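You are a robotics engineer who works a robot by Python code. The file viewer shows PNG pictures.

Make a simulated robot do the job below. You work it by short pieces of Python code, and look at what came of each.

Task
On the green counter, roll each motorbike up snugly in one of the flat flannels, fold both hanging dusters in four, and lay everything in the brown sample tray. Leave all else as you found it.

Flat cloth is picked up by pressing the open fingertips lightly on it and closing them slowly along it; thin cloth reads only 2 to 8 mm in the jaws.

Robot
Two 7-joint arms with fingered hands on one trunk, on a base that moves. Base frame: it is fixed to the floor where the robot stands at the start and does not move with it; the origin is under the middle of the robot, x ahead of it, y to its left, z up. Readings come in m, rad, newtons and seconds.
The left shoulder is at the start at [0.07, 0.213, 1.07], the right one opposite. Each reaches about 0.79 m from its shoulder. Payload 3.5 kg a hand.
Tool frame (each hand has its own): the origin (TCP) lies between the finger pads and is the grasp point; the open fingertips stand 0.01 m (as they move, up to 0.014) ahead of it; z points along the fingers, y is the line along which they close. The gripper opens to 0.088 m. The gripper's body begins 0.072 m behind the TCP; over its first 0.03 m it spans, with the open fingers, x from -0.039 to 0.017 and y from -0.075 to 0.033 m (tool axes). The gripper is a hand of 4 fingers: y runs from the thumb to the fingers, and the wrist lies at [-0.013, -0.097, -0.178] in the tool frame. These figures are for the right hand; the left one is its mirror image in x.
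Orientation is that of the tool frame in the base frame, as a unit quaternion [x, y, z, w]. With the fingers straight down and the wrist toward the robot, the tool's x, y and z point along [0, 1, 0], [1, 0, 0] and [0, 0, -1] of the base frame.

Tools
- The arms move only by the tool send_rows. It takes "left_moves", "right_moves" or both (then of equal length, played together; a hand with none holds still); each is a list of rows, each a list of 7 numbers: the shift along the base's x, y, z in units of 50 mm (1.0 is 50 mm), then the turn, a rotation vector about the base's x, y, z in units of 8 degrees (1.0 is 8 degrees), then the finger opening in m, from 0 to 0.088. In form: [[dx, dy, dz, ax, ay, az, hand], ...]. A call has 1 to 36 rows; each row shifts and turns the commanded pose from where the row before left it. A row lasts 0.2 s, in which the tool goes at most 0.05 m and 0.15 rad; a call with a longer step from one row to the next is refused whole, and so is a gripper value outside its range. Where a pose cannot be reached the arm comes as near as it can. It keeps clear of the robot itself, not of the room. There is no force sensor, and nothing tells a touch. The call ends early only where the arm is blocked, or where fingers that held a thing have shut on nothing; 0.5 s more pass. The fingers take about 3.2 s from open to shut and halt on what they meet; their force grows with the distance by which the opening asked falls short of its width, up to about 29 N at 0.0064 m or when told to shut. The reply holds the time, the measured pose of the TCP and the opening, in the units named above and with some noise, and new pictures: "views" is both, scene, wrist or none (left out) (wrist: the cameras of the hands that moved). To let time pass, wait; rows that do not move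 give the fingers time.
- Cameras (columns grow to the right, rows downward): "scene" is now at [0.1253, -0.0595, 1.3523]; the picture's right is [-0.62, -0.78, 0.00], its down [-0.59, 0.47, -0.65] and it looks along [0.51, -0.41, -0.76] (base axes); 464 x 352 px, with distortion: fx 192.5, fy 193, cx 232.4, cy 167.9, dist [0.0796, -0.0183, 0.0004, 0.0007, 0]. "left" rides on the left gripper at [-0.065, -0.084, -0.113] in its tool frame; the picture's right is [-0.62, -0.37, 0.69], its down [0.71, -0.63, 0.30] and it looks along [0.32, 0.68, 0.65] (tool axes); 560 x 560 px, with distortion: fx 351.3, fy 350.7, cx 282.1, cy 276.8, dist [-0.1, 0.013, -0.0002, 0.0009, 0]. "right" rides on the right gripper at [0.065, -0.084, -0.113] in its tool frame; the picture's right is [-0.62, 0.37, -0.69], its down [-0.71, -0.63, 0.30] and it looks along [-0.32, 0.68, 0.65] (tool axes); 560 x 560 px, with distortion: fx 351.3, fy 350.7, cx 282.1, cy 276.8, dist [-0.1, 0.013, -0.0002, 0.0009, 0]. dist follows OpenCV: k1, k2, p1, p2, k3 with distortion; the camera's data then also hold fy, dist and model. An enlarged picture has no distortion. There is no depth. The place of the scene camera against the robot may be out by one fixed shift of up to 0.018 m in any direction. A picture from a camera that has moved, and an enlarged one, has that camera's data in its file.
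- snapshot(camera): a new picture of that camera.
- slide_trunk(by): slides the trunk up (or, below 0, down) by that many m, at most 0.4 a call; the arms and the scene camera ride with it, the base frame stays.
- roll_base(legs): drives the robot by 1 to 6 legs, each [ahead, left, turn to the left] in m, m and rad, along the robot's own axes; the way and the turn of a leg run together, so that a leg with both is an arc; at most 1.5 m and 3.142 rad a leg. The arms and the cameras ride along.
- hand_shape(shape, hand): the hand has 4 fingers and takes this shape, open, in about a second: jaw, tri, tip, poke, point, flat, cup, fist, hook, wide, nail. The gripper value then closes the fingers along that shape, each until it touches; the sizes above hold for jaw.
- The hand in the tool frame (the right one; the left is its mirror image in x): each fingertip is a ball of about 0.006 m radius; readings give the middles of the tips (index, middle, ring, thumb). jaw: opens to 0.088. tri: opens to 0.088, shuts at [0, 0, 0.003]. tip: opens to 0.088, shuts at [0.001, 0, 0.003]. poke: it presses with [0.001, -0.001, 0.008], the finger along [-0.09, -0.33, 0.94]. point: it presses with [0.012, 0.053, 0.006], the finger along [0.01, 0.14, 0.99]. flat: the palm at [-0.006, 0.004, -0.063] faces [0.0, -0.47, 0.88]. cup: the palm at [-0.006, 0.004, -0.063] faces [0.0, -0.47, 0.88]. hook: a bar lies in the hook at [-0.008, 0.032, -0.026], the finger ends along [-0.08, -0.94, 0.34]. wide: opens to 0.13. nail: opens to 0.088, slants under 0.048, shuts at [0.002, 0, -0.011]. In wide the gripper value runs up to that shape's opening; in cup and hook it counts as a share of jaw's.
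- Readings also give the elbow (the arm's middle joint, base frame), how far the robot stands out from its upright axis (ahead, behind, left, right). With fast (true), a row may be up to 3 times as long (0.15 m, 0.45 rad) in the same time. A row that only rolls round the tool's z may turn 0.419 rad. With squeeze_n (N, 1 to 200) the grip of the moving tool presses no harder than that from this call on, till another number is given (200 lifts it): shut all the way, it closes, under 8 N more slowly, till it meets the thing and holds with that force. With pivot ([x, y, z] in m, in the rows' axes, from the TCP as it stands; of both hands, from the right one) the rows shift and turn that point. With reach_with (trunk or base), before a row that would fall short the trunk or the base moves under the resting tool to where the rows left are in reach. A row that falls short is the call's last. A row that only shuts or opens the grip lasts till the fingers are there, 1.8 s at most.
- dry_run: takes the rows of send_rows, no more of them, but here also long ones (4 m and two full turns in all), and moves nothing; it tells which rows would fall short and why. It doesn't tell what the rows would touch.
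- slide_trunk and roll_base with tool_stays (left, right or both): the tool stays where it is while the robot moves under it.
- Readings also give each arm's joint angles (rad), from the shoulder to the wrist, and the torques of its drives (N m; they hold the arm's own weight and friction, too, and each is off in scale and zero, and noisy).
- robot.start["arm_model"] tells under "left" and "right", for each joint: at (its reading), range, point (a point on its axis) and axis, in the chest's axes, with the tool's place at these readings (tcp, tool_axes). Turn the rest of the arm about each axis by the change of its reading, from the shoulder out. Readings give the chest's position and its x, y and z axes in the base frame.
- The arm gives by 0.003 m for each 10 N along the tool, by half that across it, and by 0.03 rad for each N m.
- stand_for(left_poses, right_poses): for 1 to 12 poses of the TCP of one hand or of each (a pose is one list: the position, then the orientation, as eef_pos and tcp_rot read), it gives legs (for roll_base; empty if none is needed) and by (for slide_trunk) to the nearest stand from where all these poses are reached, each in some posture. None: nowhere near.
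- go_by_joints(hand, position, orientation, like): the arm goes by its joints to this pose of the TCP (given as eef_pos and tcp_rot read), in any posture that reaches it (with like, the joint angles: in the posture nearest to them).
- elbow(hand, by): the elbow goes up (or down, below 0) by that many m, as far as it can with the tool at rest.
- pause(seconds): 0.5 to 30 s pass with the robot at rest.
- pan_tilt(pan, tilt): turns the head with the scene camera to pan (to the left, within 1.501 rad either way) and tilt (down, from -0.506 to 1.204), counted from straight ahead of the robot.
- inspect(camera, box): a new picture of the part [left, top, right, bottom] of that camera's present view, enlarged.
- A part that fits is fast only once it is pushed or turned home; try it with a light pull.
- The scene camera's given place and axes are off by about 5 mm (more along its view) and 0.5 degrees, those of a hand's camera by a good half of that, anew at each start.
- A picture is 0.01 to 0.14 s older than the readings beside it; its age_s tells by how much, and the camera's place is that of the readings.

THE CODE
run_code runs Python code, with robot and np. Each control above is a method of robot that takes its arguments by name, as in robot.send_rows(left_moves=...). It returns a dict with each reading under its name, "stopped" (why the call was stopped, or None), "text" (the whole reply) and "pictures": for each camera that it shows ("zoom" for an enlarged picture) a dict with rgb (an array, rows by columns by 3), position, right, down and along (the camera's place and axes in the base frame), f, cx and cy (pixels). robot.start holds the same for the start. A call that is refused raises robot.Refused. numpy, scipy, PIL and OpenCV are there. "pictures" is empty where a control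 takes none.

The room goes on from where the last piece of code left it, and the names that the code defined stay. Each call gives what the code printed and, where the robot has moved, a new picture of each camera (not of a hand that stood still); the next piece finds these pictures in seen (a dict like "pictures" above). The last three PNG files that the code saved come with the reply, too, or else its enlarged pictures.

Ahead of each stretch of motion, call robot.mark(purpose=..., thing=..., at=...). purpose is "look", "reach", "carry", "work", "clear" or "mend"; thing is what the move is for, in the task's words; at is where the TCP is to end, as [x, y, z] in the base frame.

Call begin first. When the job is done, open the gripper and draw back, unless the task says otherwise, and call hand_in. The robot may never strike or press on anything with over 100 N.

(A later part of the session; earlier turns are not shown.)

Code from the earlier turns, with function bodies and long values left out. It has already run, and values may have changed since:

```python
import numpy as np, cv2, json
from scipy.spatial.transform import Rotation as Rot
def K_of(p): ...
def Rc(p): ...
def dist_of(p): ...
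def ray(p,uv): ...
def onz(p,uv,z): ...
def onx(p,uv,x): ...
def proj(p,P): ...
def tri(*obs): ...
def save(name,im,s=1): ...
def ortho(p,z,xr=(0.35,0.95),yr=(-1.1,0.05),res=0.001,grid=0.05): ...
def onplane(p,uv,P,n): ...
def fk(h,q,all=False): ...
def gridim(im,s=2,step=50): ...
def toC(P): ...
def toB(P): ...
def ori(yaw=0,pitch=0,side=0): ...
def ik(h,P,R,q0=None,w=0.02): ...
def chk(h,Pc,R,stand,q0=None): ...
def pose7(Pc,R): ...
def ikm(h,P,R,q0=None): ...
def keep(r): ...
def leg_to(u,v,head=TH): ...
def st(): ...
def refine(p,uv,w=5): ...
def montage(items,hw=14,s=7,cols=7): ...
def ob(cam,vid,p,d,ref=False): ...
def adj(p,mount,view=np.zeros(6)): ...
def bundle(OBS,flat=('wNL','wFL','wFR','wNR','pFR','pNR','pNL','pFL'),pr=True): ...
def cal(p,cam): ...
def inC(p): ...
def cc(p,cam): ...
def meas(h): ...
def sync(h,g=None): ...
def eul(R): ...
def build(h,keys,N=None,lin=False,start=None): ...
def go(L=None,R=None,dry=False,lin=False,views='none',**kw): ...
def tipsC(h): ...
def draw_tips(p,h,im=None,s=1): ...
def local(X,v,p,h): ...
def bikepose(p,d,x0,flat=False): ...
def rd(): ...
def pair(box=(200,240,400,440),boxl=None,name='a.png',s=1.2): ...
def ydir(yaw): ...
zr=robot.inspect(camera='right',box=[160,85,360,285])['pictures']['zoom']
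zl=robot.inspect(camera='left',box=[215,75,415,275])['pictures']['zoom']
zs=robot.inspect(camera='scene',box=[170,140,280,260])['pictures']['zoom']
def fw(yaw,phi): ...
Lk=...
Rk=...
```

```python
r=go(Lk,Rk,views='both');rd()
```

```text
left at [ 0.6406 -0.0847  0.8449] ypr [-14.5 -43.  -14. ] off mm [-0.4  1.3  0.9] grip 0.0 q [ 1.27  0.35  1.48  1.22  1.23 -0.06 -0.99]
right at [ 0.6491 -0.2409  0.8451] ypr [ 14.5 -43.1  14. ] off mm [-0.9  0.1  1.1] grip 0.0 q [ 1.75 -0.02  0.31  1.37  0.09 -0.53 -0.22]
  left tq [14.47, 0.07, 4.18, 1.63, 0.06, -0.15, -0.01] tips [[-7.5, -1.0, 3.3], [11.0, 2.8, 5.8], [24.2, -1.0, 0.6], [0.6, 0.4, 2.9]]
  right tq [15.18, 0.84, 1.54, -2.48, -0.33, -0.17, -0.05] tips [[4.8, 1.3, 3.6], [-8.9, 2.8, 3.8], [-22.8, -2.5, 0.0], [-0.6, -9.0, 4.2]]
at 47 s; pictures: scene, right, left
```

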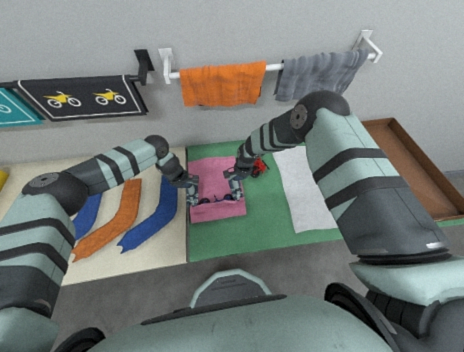

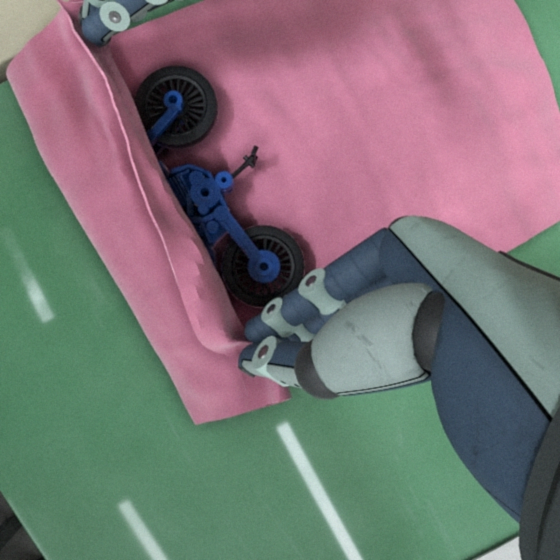

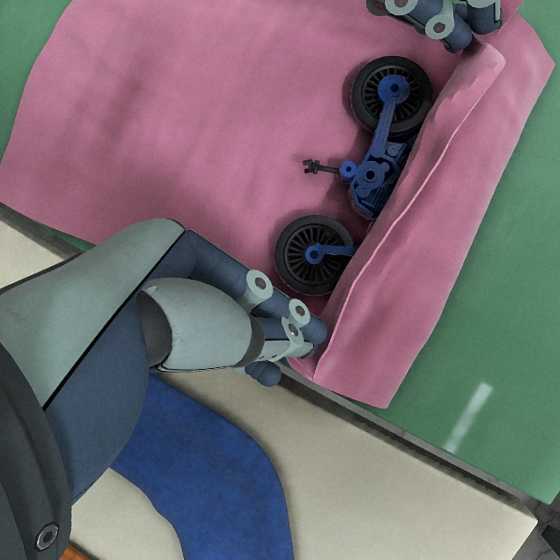

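```python
def T2(ul,ur,pl=None,pr=None):
    X,e=tri((cc(pl or seen['left'],'left'),ul),(cc(pr or seen['right'],'right'),ur));return np.round(X,4),round(e[0],4)
print('crease R',T2((556,64),(196,423)));print('crease L',T2((388,408),(8,68)))
print('front hub',T2((315,255),(172,100)));print('rear hub',T2((397,90),(263,266)))
print('hem R',T2((500,58),(203,338)))
zs=robot.inspect(camera='scene',box=[170,150,270,240])['pictures']['zoom']
save('b.png',np.hstack([ortho(cc(zs,'scene'),0.82,xr=(0.52,0.76),yr=(-0.32,-0.02),res=0.0005,grid=0.02),ortho(cc(seen['right'],'right'),0.82,xr=(0.52,0.76),yr=(-0.32,-0.02),res=0.0005,grid=0.02)]))
```

```text
crease R (array([ 0.591 , -0.2676,  0.8174]), 0.0005)
crease L (array([ 0.5933, -0.0735,  0.8356]), 0.0017)
front hub (array([ 0.656 , -0.1206,  0.8295]), 0.0007)
rear hub (array([ 0.6585, -0.2104,  0.8271]), 0.0012)
hem R (array([ 0.6252, -0.2241,  0.8589]), 0.0004)
at 47 s; pictures: b.png
```

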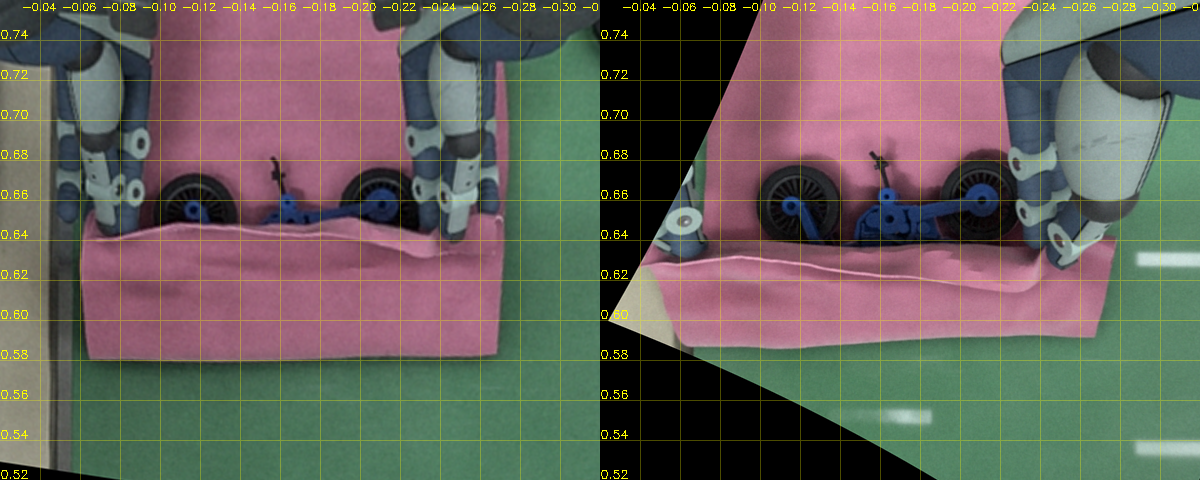

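```python
robot.mark(purpose='clear',thing='pink flannel',at=list(toB([0.68,-0.24,0.845])))
r=go([(5,[0.646,-0.086,0.843],None,0.028),(6,None,None,None)],[(5,[0.654,-0.241,0.843],None,0.028),(6,None,None,None)],views='wrist');rd()
```

```text
left at [ 0.6454 -0.0848  0.8439] ypr [-14.5 -43.  -14. ] off mm [-0.6  1.2  0.9] grip 0.027 q [ 1.29  0.34  1.42  1.19  1.2  -0.1  -0.99]
right at [ 0.6529 -0.2405  0.8437] ypr [ 14.5 -43.1  14. ] off mm [-1.1  0.5  0.7] grip 0.0291 q [ 1.74 -0.02  0.31  1.35  0.09 -0.55 -0.22]
  left tq [14.24, -0.2, 4.3, 1.68, -0.09, -0.07, 0.01] tips [[-5.4, 19.8, 3.5], [8.4, 19.6, 3.0], [22.2, 19.6, 1.5], [-0.2, -21.2, 2.4]]
  right tq [16.41, -0.18, 2.07, -2.42, -0.28, -0.21, 0.04] tips [[5.3, 19.8, 2.5], [-9.2, 20.4, 3.5], [-22.6, 20.6, 0.2], [-0.4, -21.5, 1.8]]
at 49 s; pictures: scene, right, left
```

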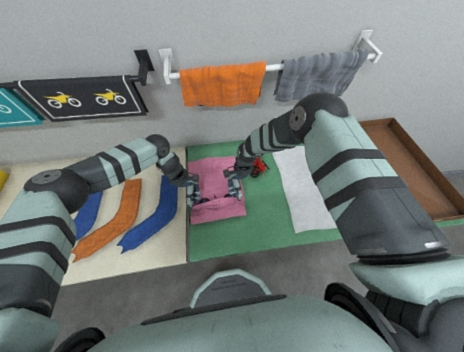

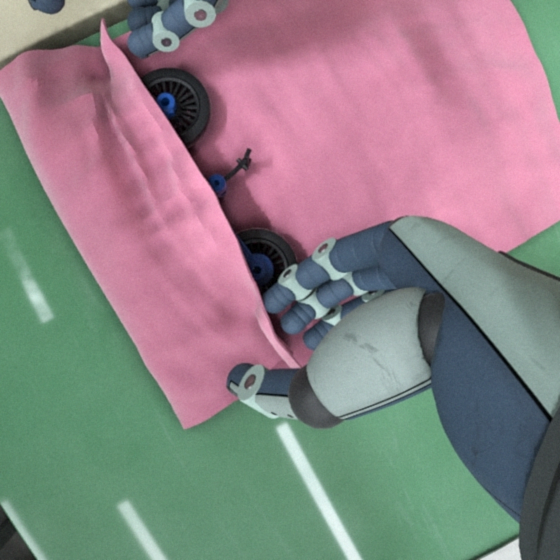

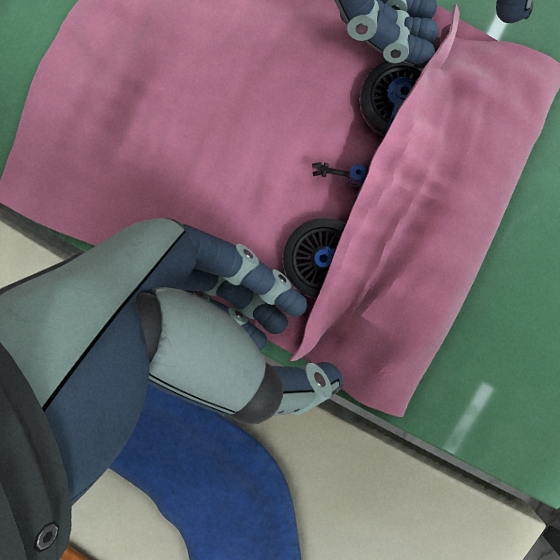

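```python
robot.mark(purpose='reach',thing='pink flannel',at=list(toB([0.588,-0.252,0.85])))
Lk=[(4,[0.675,-0.084,0.852],fw(-20,42),0.028),(8,[0.665,-0.08,0.885],fw(-20,26),0.04),(15,[0.585,-0.076,0.855],(-18,0,0),None)]
Rk=[(4,[0.682,-0.243,0.852],fw(20,42),0.028),(8,[0.67,-0.247,0.885],fw(20,26),0.04),(15,[0.585,-0.253,0.855],(18,0,0),None)]
r=go(Lk,Rk,views='both');rd()
zs=robot.inspect(camera='scene',box=[170,150,270,240])['pictures']['zoom']
save('b.png',np.hstack([ortho(cc(zs,'scene'),0.82,xr=(0.52,0.76),yr=(-0.32,-0.02),res=0.0005,grid=0.02),ortho(cc(seen['right'],'right'),0.82,xr=(0.52,0.76),yr=(-0.32,-0.02),res=0.0005,grid=0.02)])) if False else None
save('b.png',np.hstack([ortho(cc(zs,'scene'),0.82,xr=(0.52,0.76),yr=(-0.32,-0.02),res=0.0005,grid=0.02),ortho(cc(r['pictures']['right'],'right'),0.82,xr=(0.52,0.76),yr=(-0.32,-0.02),res=0.0005,grid=0.02)]))
```

```text
left at [ 0.5854 -0.0748  0.856 ] ypr [-18.1  -0.1   0.1] off mm [0.4 1.2 1. ] grip 0.0393 q [ 1.18  0.73  1.24  2.18  0.62  1.09 -0.96]
right at [ 0.5837 -0.2521  0.856 ] ypr [18.2 -0.2 -0.1] off mm [-1.3  0.9  1. ] grip 0.039 q [ 1.85 -0.1   0.32  2.19  0.25  0.96 -0.07]
  left tq [8.91, 0.53, 4.15, 3.49, -0.47, 0.39, 0.09] tips [[-4.8, 25.8, 3.6], [9.1, 26.1, 3.3], [22.7, 26.4, 0.8], [0.0, -26.8, 2.3]]
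  right tq [12.24, 0.71, 1.3, 0.57, -0.12, 0.39, 0.02] tips [[6.0, 26.1, 3.6], [-9.2, 26.5, 3.2], [-22.5, 26.1, 0.4], [0.3, -26.2, 2.5]]
at 53 s; pictures: scene, right, left, b.png
```

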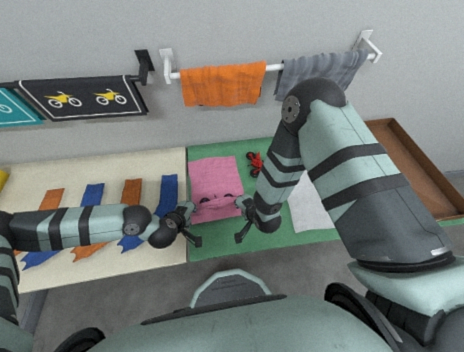

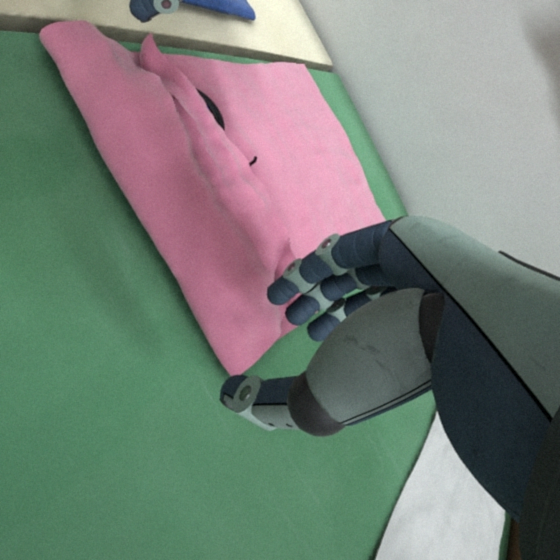

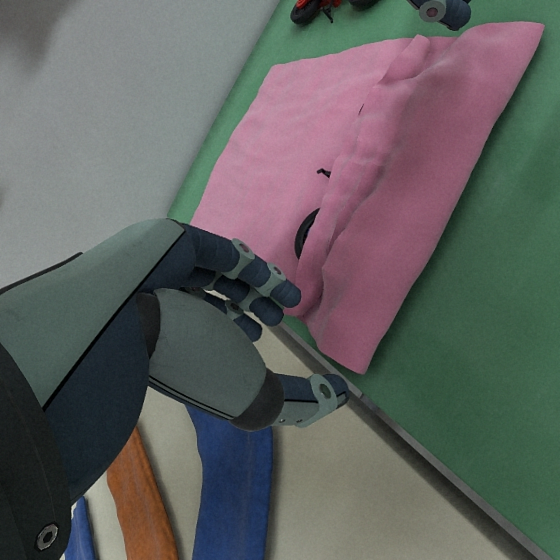

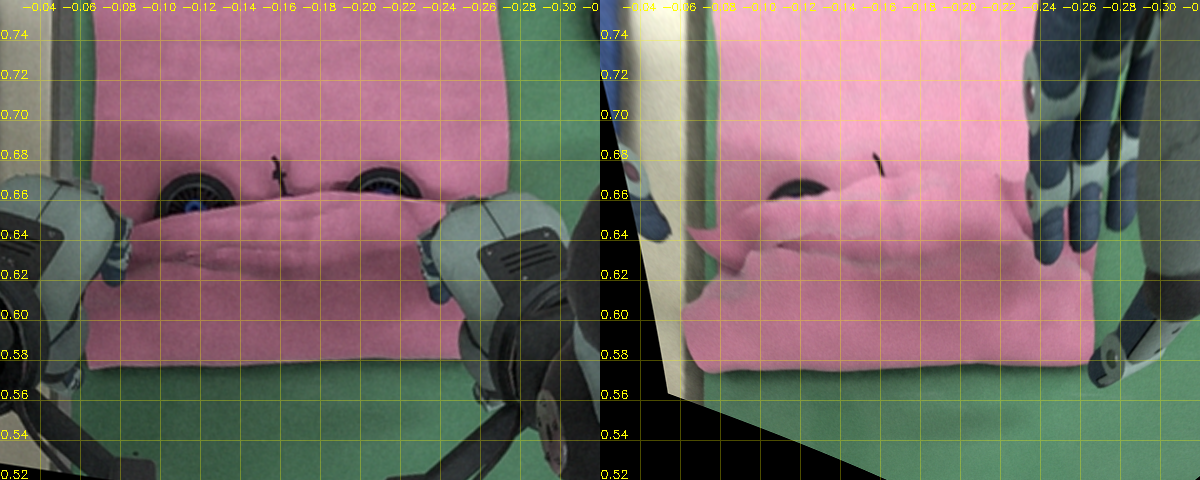

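```python
robot.mark(purpose='reach',thing='pink flannel',at=list(toB([0.59,-0.248,0.814])))
pl_=np.array([0.580,-0.079,0.8135]);pr_=np.array([0.581,-0.253,0.8135])
r=go([(6,pl_,(-18,2,0),0.033)],[(6,pr_,(18,3,0),0.033)],views='none');rd()
zl,zr=pair((150,220,390,460))
```

```text
left at [ 0.5798 -0.0783  0.8146] ypr [-18.1   1.7  -0.1] off mm [-0.2  0.7  1.1] grip 0.0327 q [ 1.18  0.68  0.97  2.09  0.03  1.09 -1.32]
right at [ 0.5808 -0.2523  0.8139] ypr [18.3  2.9 -0. ] off mm [-0.2  0.7  0.4] grip 0.0339 q [ 1.68 -0.13  0.22  2.08  0.12  1.08 -0.16]
  left tq [9.18, 0.99, 3.5, 4.16, -0.66, 0.14, 0.08] tips [[-5.8, 22.2, 4.4], [8.5, 22.4, 3.6], [23.2, 23.5, 1.0], [0.3, -23.4, 3.2]]
  right tq [11.25, -0.17, 1.07, 0.95, -0.24, 0.35, -0.01] tips [[5.1, 23.0, 3.2], [-8.9, 22.5, 2.8], [-22.6, 22.8, 0.0], [0.2, -23.2, 2.2]]
at 55 s; pictures: scene, right, left, a.png
```

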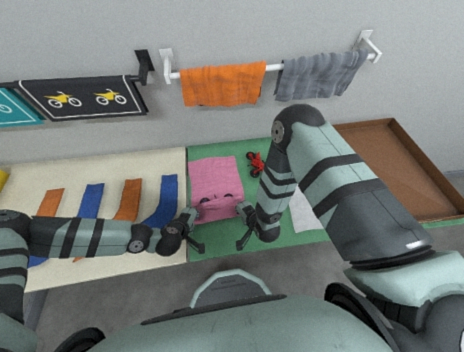

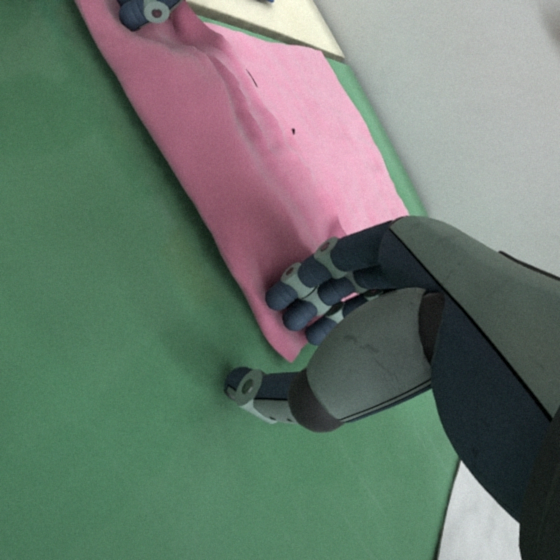

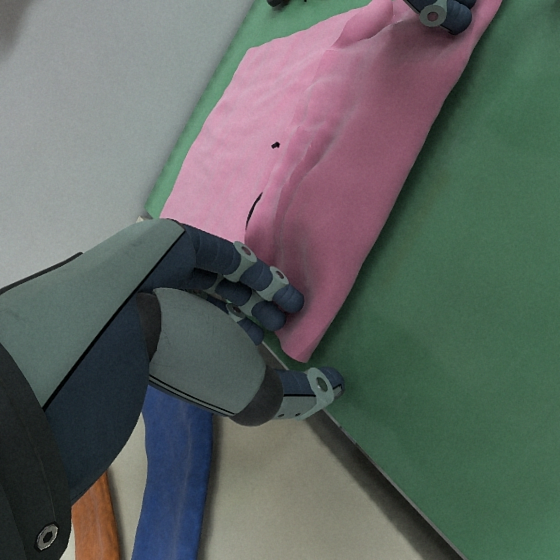

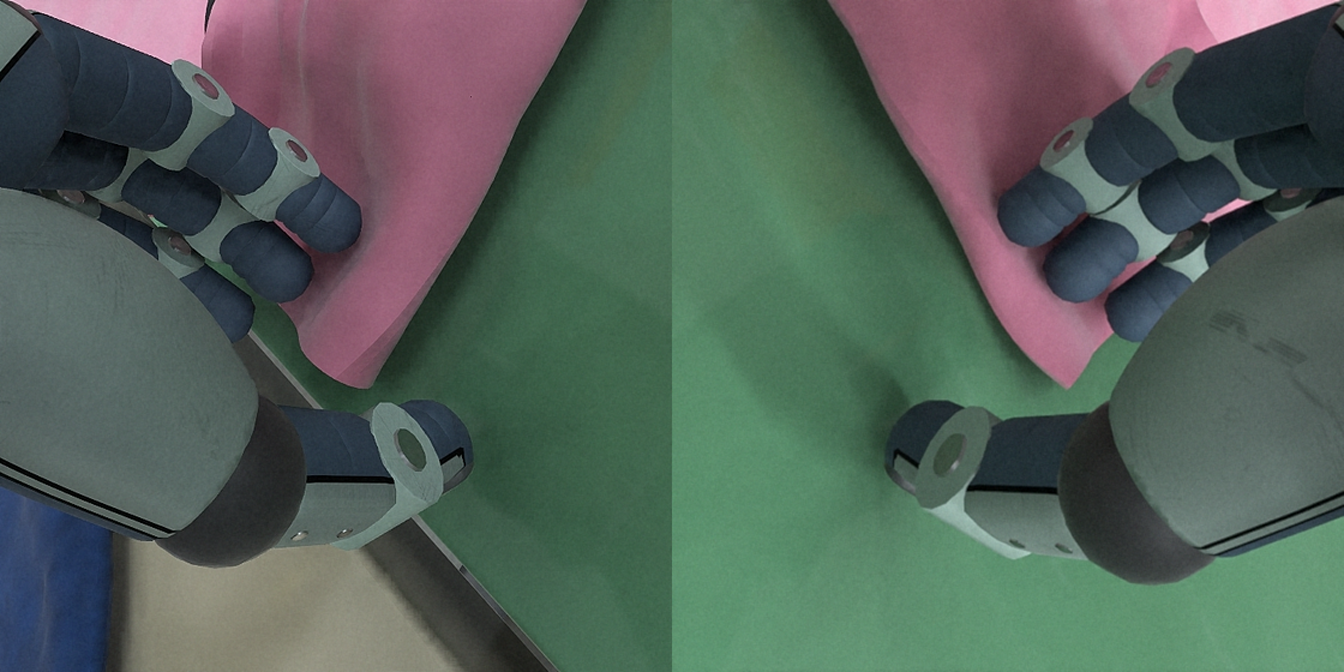

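```python
robot.mark(purpose='work',thing='pink flannel',at=list(toB([0.55,-0.246,0.84])))
r=go([(6,pl_+0.012*ydir(-18)+[0,-0.002,-0.0012],None,0.0),(8,None,None,None)],[(6,pr_+0.012*ydir(18)+[0,0.002,-0.0015],None,0.0),(8,None,None,None)],lin=True);rd()
zl,zr=pair((150,220,390,460))
```

```text
left at [ 0.5907 -0.0837  0.8137] ypr [-18.    1.7  -0.1] off mm [-0.7  1.   1.4] grip 0.0 q [ 1.15  0.67  1.04  2.05  0.11  1.07 -1.29]
right at [ 0.5912 -0.2457  0.8144] ypr [18.3  3.   0.1] off mm [-1.2  1.6  2.4] grip 0.0 q [ 1.69 -0.13  0.24  2.05  0.14  1.04 -0.15]
  left tq [8.82, 1.44, 3.21, 3.52, -0.35, 0.32, 0.03] tips [[-6.3, 0.7, 3.2], [9.2, 0.7, 3.6], [22.8, -0.5, 0.4], [1.1, -7.4, 4.8]]
  right tq [11.29, 0.6, 0.5, 1.04, 0.25, 0.0, -0.01] tips [[5.3, 0.8, 2.4], [-9.1, -0.7, 3.9], [-23.7, 1.3, -0.5], [-0.6, -7.8, 3.3]]
at 57 s; pictures: scene, right, left, a.png
```

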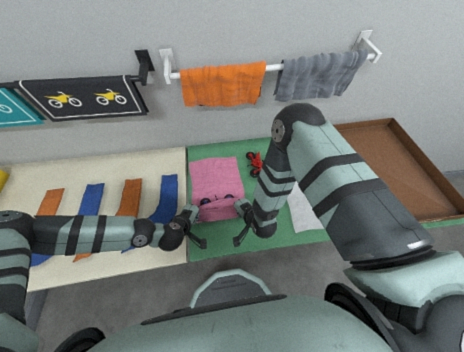

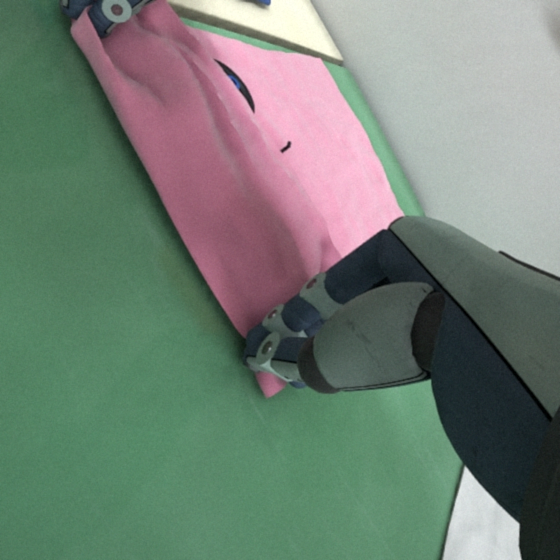

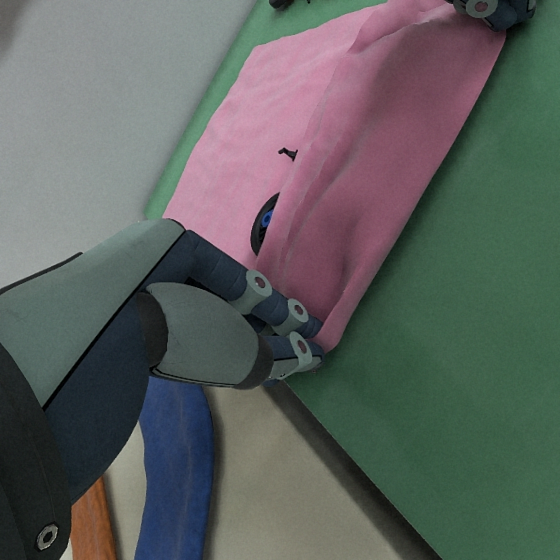

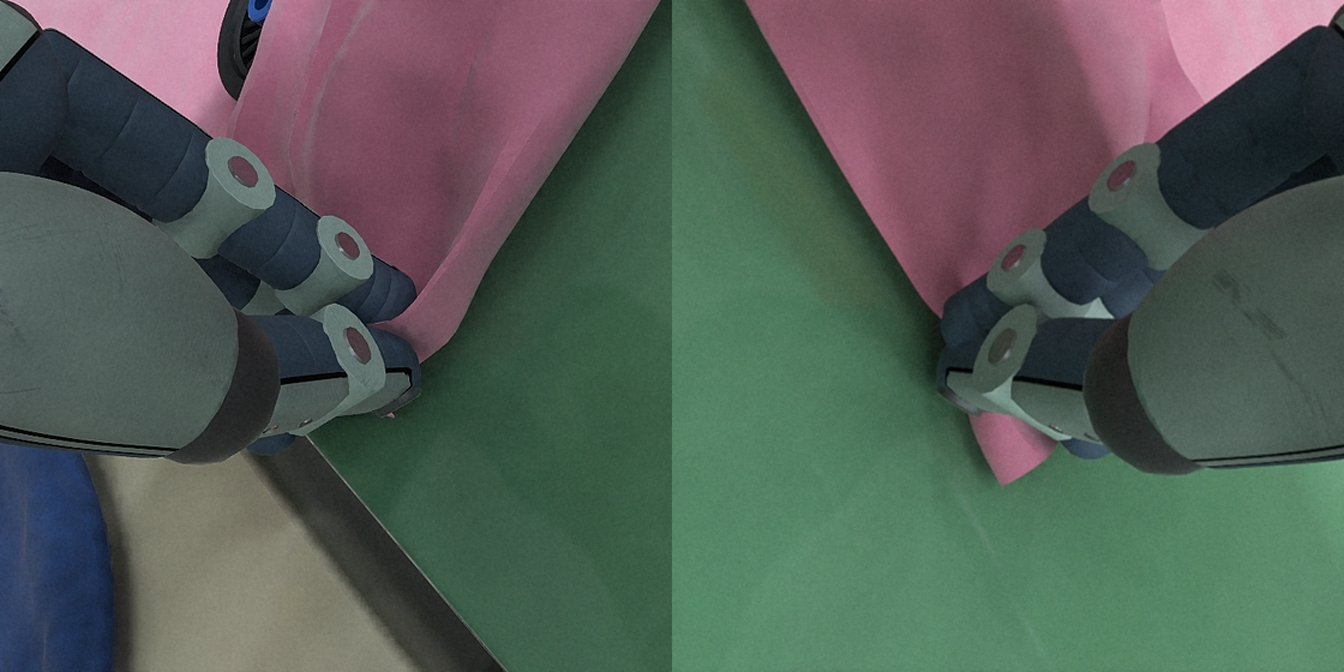

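```python
r=go([(5,[0.582,-0.083,0.836],(-18,3,0),None)],[(5,[0.582,-0.247,0.836],(18,3,0),None)],views='wrist');rd()
```

```text
left at [ 0.5812 -0.0817  0.8367] ypr [-18.   3.  -0.] off mm [-0.8  1.3  0.7] grip 0.0 q [ 1.19  0.7   1.02  2.15  0.09  1.14 -1.3 ]
right at [ 0.5809 -0.246   0.8374] ypr [18.3  2.9  0.1] off mm [-1.1  1.   1.4] grip 0.0 q [ 1.75 -0.1   0.31  2.15  0.24  1.07 -0.1 ]
  left tq [9.61, 1.51, 3.12, 3.85, -0.59, 0.49, -0.07] tips [[-6.3, 0.7, 3.2], [9.0, 2.2, 4.0], [22.8, -0.5, 0.4], [2.2, -5.8, 2.6]]
  right tq [11.46, 0.38, 0.89, 0.98, 0.17, 0.34, -0.04] tips [[3.5, -2.2, 1.7], [-9.4, -0.2, 3.5], [-23.2, -2.6, 0.2], [-2.6, -6.8, 2.8]]
at 60 s; pictures: scene, right, left
```

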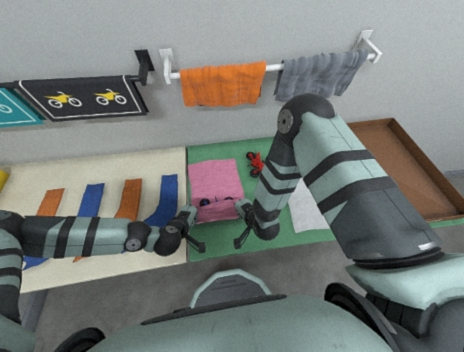

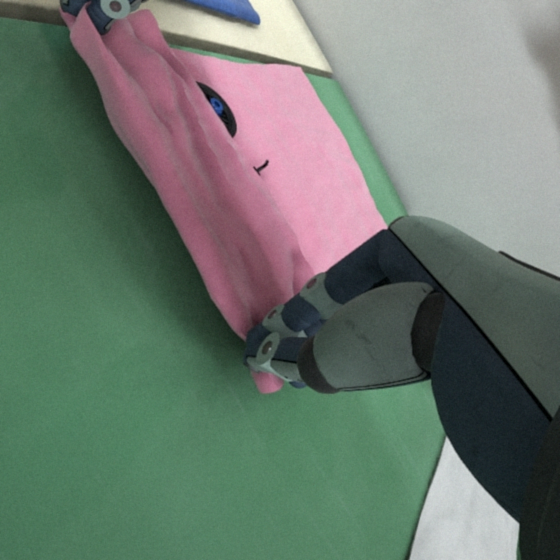

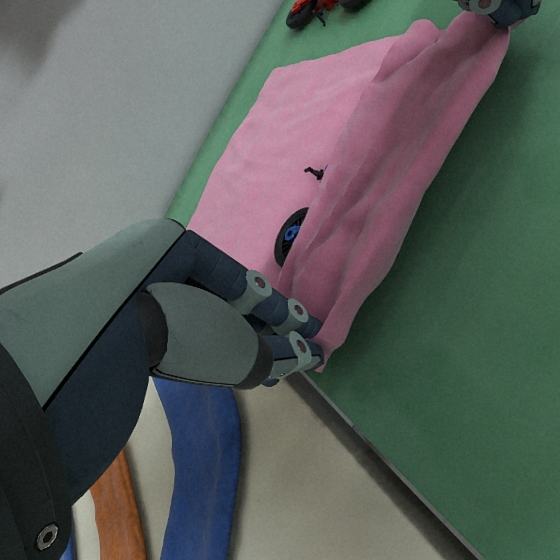

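```python
print('front hub',T2((292,232),(217,103)));print('stand',T2((305,170),(268,161)));print('far R',T2((273,68),(388,232)))
zs=robot.inspect(camera='scene',box=[170,140,280,240])['pictures']['zoom']
save('b.png',ortho(cc(zs,'scene'),0.812,xr=(0.52,0.9),yr=(-0.32,-0.02),res=0.0005,grid=0.02))
```

```text
front hub (array([ 0.642 , -0.1227,  0.8289]), 0.0001)
stand (array([ 0.6661, -0.1615,  0.8259]), 0.0004)
far R (array([ 0.7952, -0.2504,  0.8271]), 0.0018)
at 60 s; pictures: b.png
```

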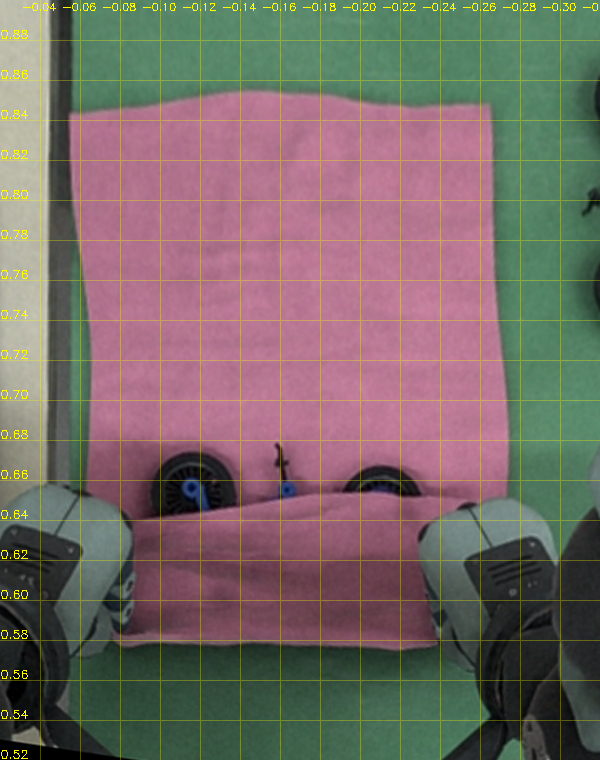

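```python
robot.mark(purpose='work',thing='blue motorbike in the pink flannel',at=list(toB([0.74,-0.247,0.83])))
def arc(pu,R,th,v,z0=0.808): return [pu-R*np.cos(np.radians(th)),v,z0+R*np.sin(np.radians(th))]
ks=lambda v,y:[(5,arc(0.633,0.09,22,v),fw(y,-3),None),(9,arc(0.632,0.09,48,v),fw(y,3),None),(14,arc(0.632,0.089,78,v),fw(y,10),None)]
r=go(ks(-0.082,-18),ks(-0.248,18),views='both');rd()
```

```text
left at [ 0.6131 -0.0805  0.8954] ypr [-17.8  -9.4  -3.2] off mm [-0.4  1.5  0.3] grip 0.0 q [ 1.12  0.66  1.69  2.09  1.25  0.78 -0.66]
right at [ 0.6127 -0.2468  0.8966] ypr [17.8 -9.5  3.4] off mm [-0.8  1.2  1.5] grip 0.0 q [ 1.99  0.13  0.48  2.13  0.33  0.54 -0.22]
  left tq [10.86, 1.57, 4.24, 2.46, -0.02, 0.56, -0.11] tips [[-6.3, 0.7, 3.2], [9.0, 2.2, 4.0], [22.8, -0.5, 0.4], [2.2, -5.8, 2.6]]
  right tq [13.08, 1.14, 1.01, -0.05, 0.32, 0.28, -0.08] tips [[3.5, -2.2, 1.7], [-9.4, -0.2, 3.5], [-23.2, -2.6, 0.2], [-2.6, -6.8, 2.8]]
at 63 s; pictures: scene, right, left
```

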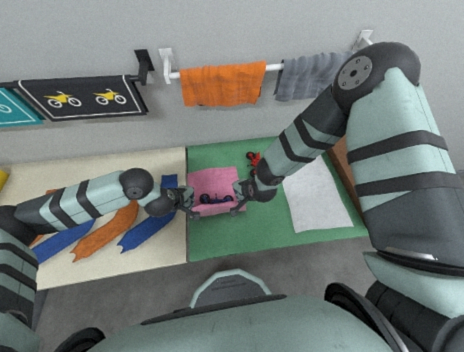

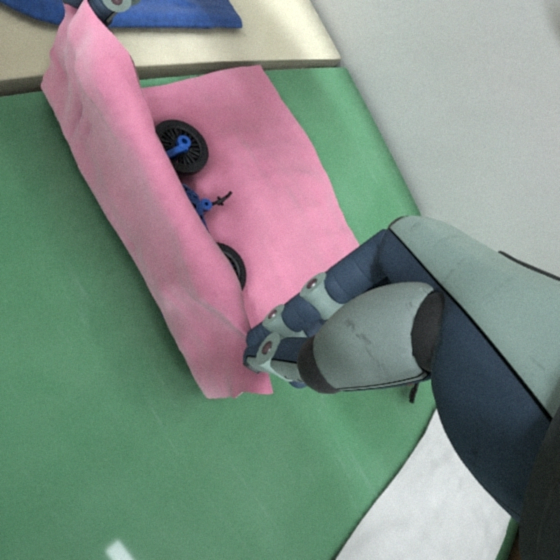

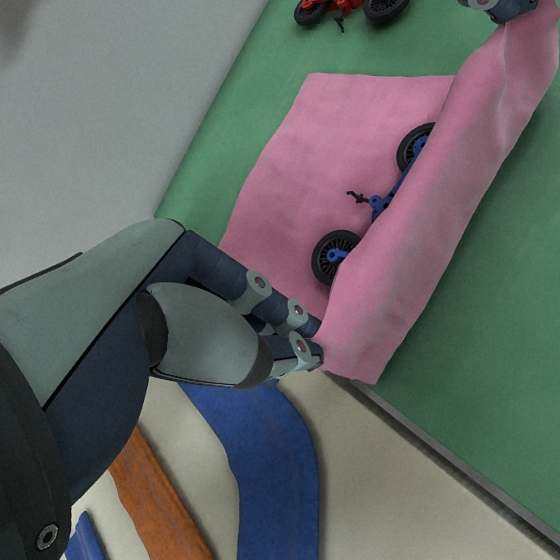

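```python
zr=robot.inspect(camera='right',box=[120,100,320,300])['pictures']['zoom']
zl=robot.inspect(camera='left',box=[280,100,480,300])['pictures']['zoom']
save('a.png',np.hstack([gridim(zl['rgb'],1.2),gridim(zr['rgb'],1.2)]))
zs=robot.inspect(camera='scene',box=[170,140,280,240])['pictures']['zoom']
save('b.png',ortho(cc(zs,'scene'),0.812,xr=(0.52,0.9),yr=(-0.32,-0.02),res=0.0005,grid=0.02))
```

```text
at 63 s; pictures: a.png, b.png
```

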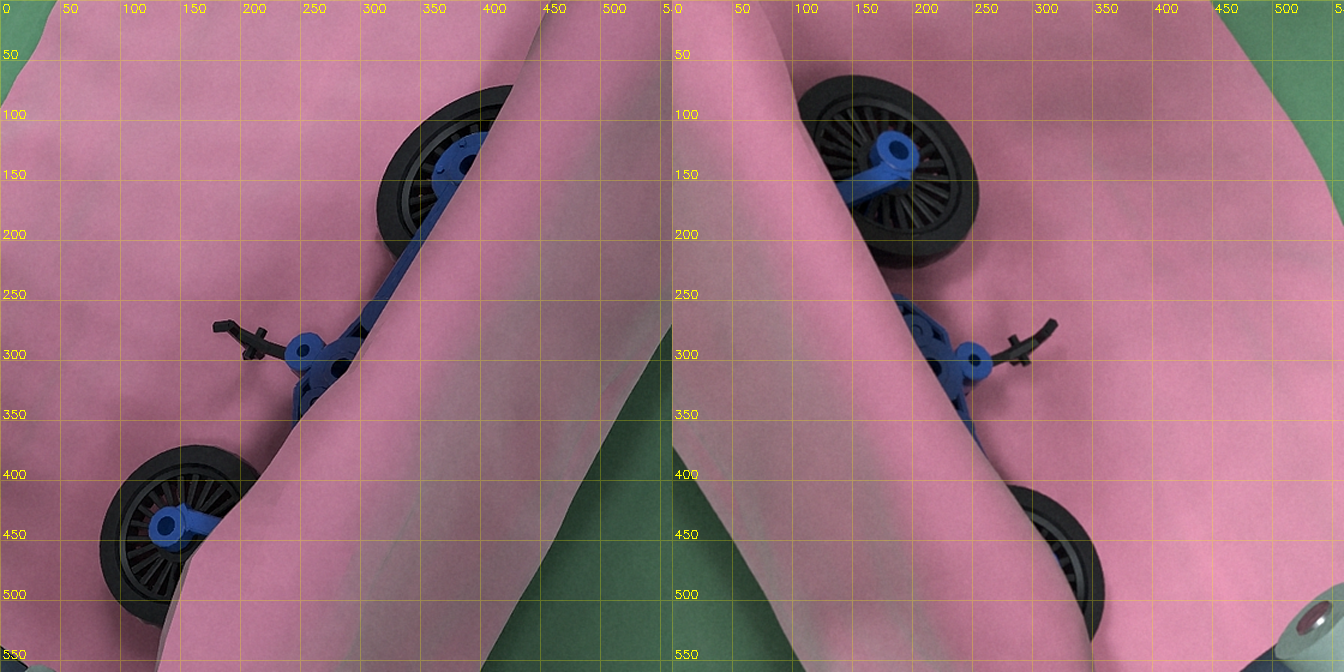

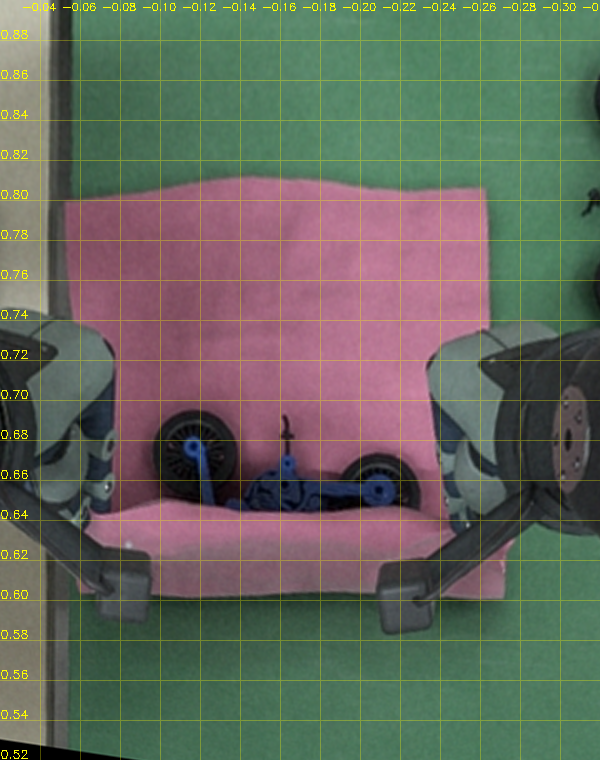

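```python
robot.mark(purpose='mend',thing='pink flannel',at=list(toB([0.52,-0.248,0.82])))
ks=lambda v,y:[(4,arc(0.603,0.087,62,v),fw(y,5),None),(7,arc(0.603,0.087,35,v),fw(y,0),None),(11,[0.516,v,0.820],fw(y,-3),None),(16,None,None,0.026)]
r=go(ks(-0.082,-18),ks(-0.248,18),views='wrist');rd()
```

```text
left at [ 0.5154 -0.0797  0.8208] ypr [-18.    2.6   1. ] off mm [-0.6  2.3  0.8] grip 0.0267 q [ 1.47  0.22  0.47  2.24  0.1   1.35 -0.63]
right at [ 0.5155 -0.2477  0.8205] ypr [18.1  2.6 -1. ] off mm [-0.5  0.3  0.5] grip 0.0276 q [ 1.45 -0.09  0.55  2.19  1.14  1.29  0.52]
  left tq [9.15, 0.33, 2.24, 3.96, -0.45, 0.52, 0.03] tips [[-4.8, 19.6, 4.4], [8.7, 18.9, 2.9], [23.3, 19.4, -0.1], [0.3, -19.9, 1.7]]
  right tq [10.55, 0.09, 2.19, 2.47, 0.3, 0.34, 0.01] tips [[4.6, 17.6, 2.9], [-8.8, 18.9, 2.6], [-23.0, 18.5, 0.5], [0.3, -20.2, 2.4]]
at 68 s; pictures: scene, right, left
```

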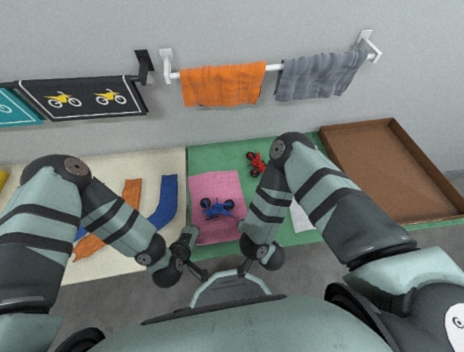

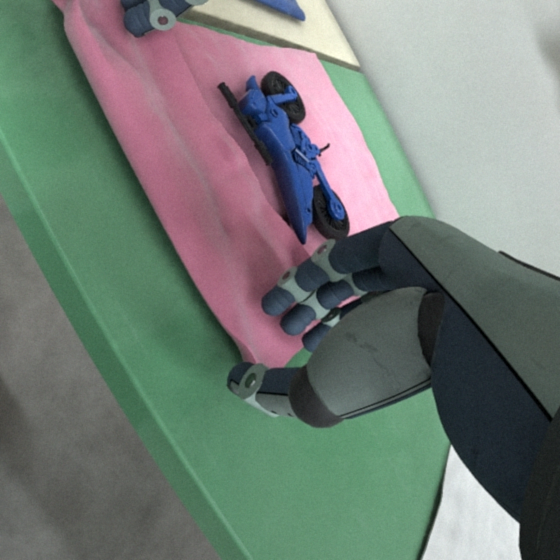

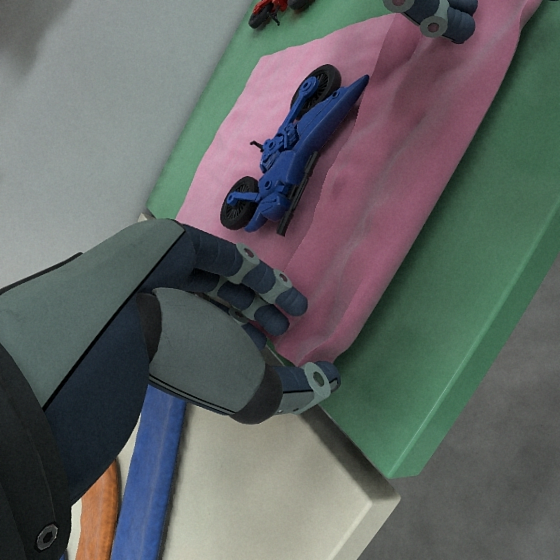

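```python
def top(box=(170,140,280,260),z=0.806,xr=(0.44,0.9),yr=(-0.34,0.0),res=0.0006,name='b.png',grid=0.02):
    zs=robot.inspect(camera='scene',box=list(box))['pictures']['zoom']
    save(name,ortho(cc(zs,'scene'),z,xr=xr,yr=yr,res=res,grid=grid));return zs
zs=top()
Lk=[(3,[0.525,-0.08,0.85],None,0.028),(10,[0.68,-0.078,0.875],(-19,0,0),None),(17,[0.78,-0.078,0.825],(-20,0,0),None)]
Rk=[(3,[0.525,-0.247,0.85],None,0.028),(10,[0.68,-0.243,0.875],(19,0,0),None),(17,[0.784,-0.239,0.825],(20,0,0),None)]
go(Lk+[(24,[0.71,-0.08,0.88],fw(-20,-18),None),(32,[0.635,-0.08,0.845],fw(-20,-40),None)],Rk+[(24,[0.71,-0.24,0.88],fw(20,-18),None),(32,[0.635,-0.24,0.845],fw(20,-40),None)],dry=True)
```

```text
left max step 0.028 m 0.064 rad
right max step 0.028 m 0.064 rad
every row is in reach
left fingertips at the last pose, as now bent (base frame): [[0.638, -0.151, 0.853], [0.642, -0.138, 0.857], [0.645, -0.126, 0.862], [0.612, -0.131, 0.832]]
right fingertips at the last pose, as now bent (base frame): [[0.622, -0.29, 0.853], [0.625, -0.303, 0.857], [0.626, -0.316, 0.862], [0.594, -0.305, 0.832]]
at 68 s; pictures: scene, b.png
```

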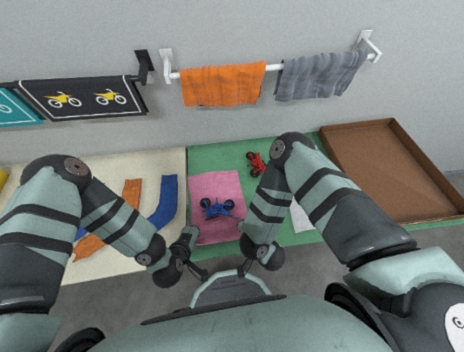

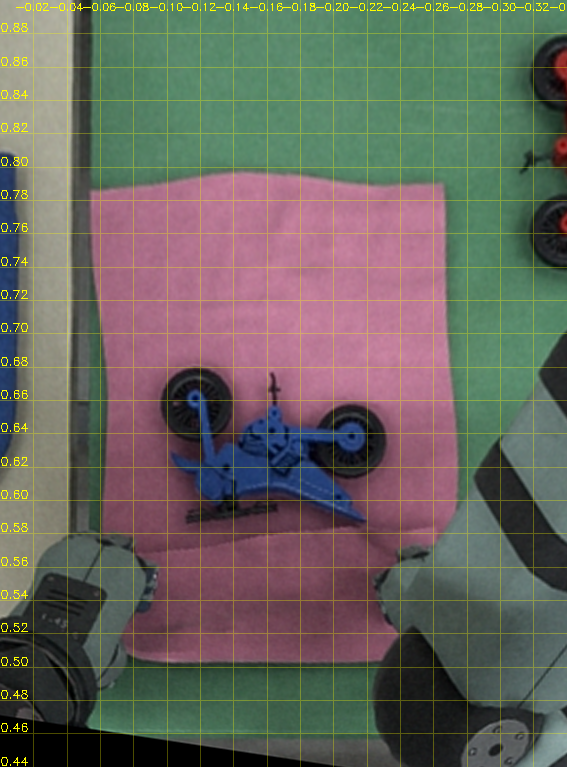

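```python
robot.mark(purpose='reach',thing='pink flannel',at=list(toB([0.764,-0.241,0.809])))
Lk=[(3,[0.522,-0.08,0.848],None,0.028),(10,[0.67,-0.08,0.865],(-19,0,0),None),(16,[0.758,-0.080,0.828],(-20,0,0),None),(19,[0.761,-0.081,0.8095],None,None)]
Rk=[(3,[0.522,-0.247,0.848],None,0.028),(10,[0.67,-0.243,0.865],(19,0,0),None),(16,[0.761,-0.241,0.828],(20,0.5,0),None),(19,[0.764,-0.241,0.8095],None,None)]
r=go(Lk,Rk,views='none');rd()
zl,zr=pair((170,230,390,450))
```

```text
left at [ 0.7599 -0.0793  0.8103] ypr [-20.1  -0.1  -0.4] off mm [-1.1  1.7  0.8] grip 0.0285 q [ 1.34  0.44  1.07  1.43  0.38  0.48 -1.1 ]
right at [ 0.7632 -0.2398  0.8131] ypr [19.7  0.5 -0.3] off mm [-0.8  1.2  3.6] grip 0.0288 q [ 1.67 -0.06  0.25  1.43  0.04  0.38 -0.34]
  left tq [12.75, -0.16, 4.2, 0.63, -0.64, 0.17, 0.01] tips [[-5.5, 20.7, 2.8], [8.6, 19.8, 3.3], [23.1, 20.5, 1.1], [-0.1, -21.6, 1.6]]
  right tq [13.28, 0.01, 0.82, -1.22, -0.01, -0.02, -0.03] tips [[5.3, 18.9, 3.8], [-9.5, 19.9, 3.2], [-22.3, 20.3, -0.3], [0.2, -21.9, 1.4]]
at 72 s; pictures: scene, right, left, a.png
```

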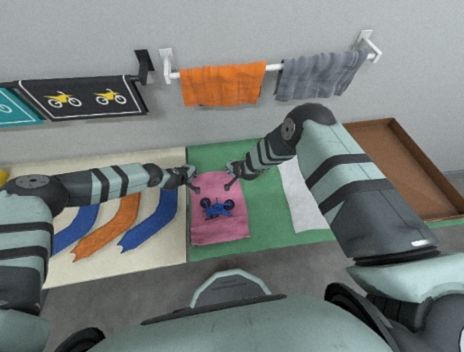

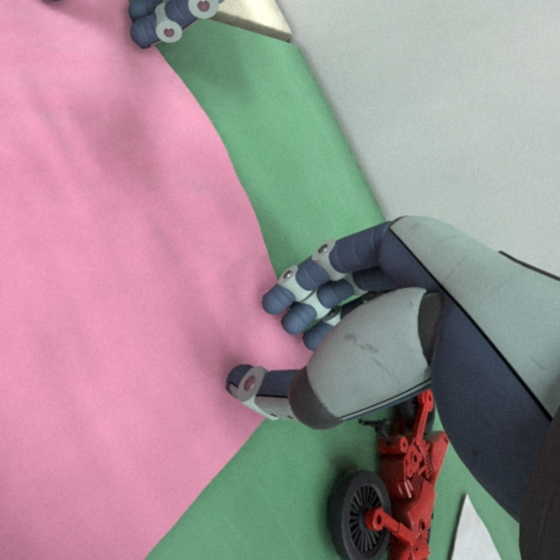

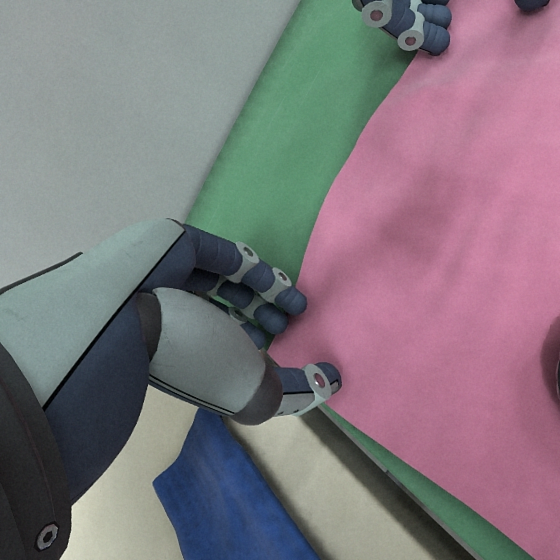

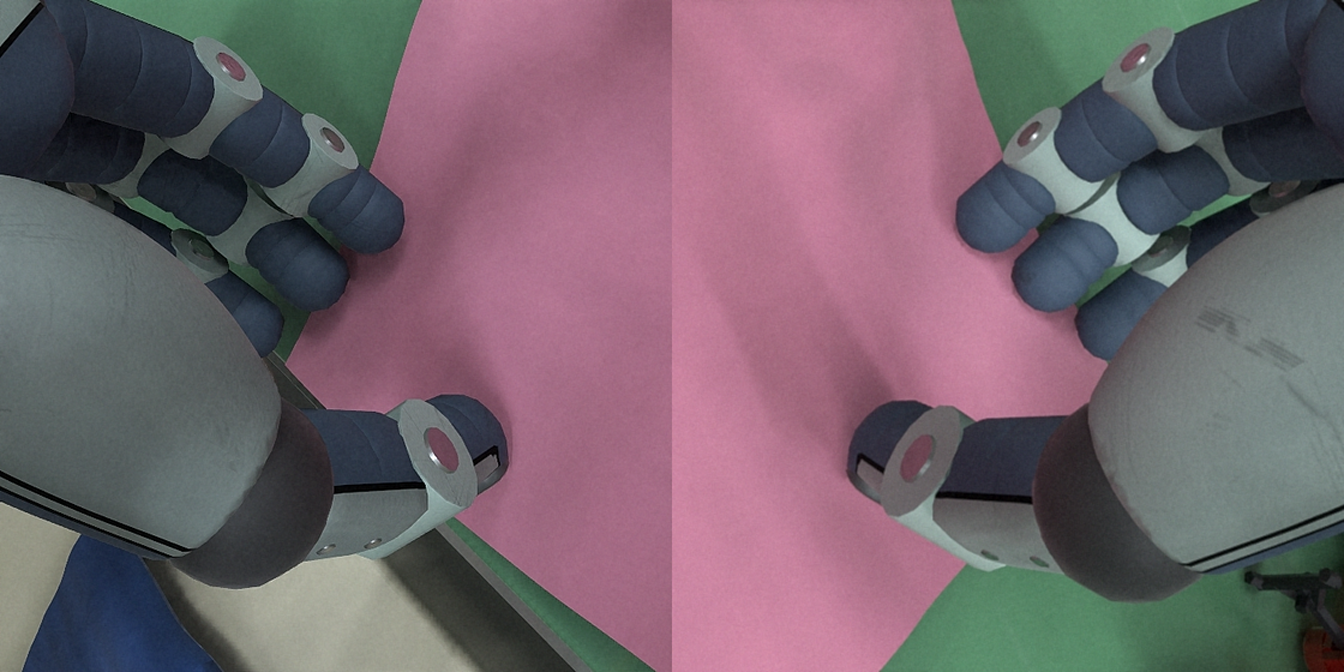

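```python
pl_=np.array([0.757,-0.083,0.8062]);pr_=np.array([0.764,-0.241,0.8105])
r=go([(1,[0.757,-0.083,0.8095],(-20,0.5,0),None),(3,pl_,None,None)],[(3,pr_,(20,1.5,0),None)],views='none');rd()
zl,zr=pair((170,230,390,450))
```

```text
left at [ 0.7566 -0.0817  0.8105] ypr [-20.1   0.4  -0.2] off mm [-0.4  1.3  4.3] grip 0.0273 q [ 1.33  0.44  1.07  1.44  0.36  0.5  -1.09]
right at [ 0.7624 -0.2401  0.8135] ypr [20.1  1.2 -0.2] off mm [-1.6  0.9  3. ] grip 0.0282 q [ 1.67 -0.06  0.24  1.44  0.02  0.4  -0.35]
  left tq [10.54, -0.43, 2.51, 0.9, 0.05, -0.12, 0.07] tips [[-5.5, 20.7, 2.8], [8.6, 19.8, 3.3], [23.1, 20.5, 1.1], [1.3, -21.1, 3.2]]
  right tq [13.52, -0.36, 1.2, -1.51, -0.25, 0.05, 0.0] tips [[5.2, 21.1, 3.9], [-9.5, 19.9, 3.2], [-22.3, 20.3, -0.3], [0.1, -20.2, 2.4]]
at 73 s; pictures: scene, left, a.png
```

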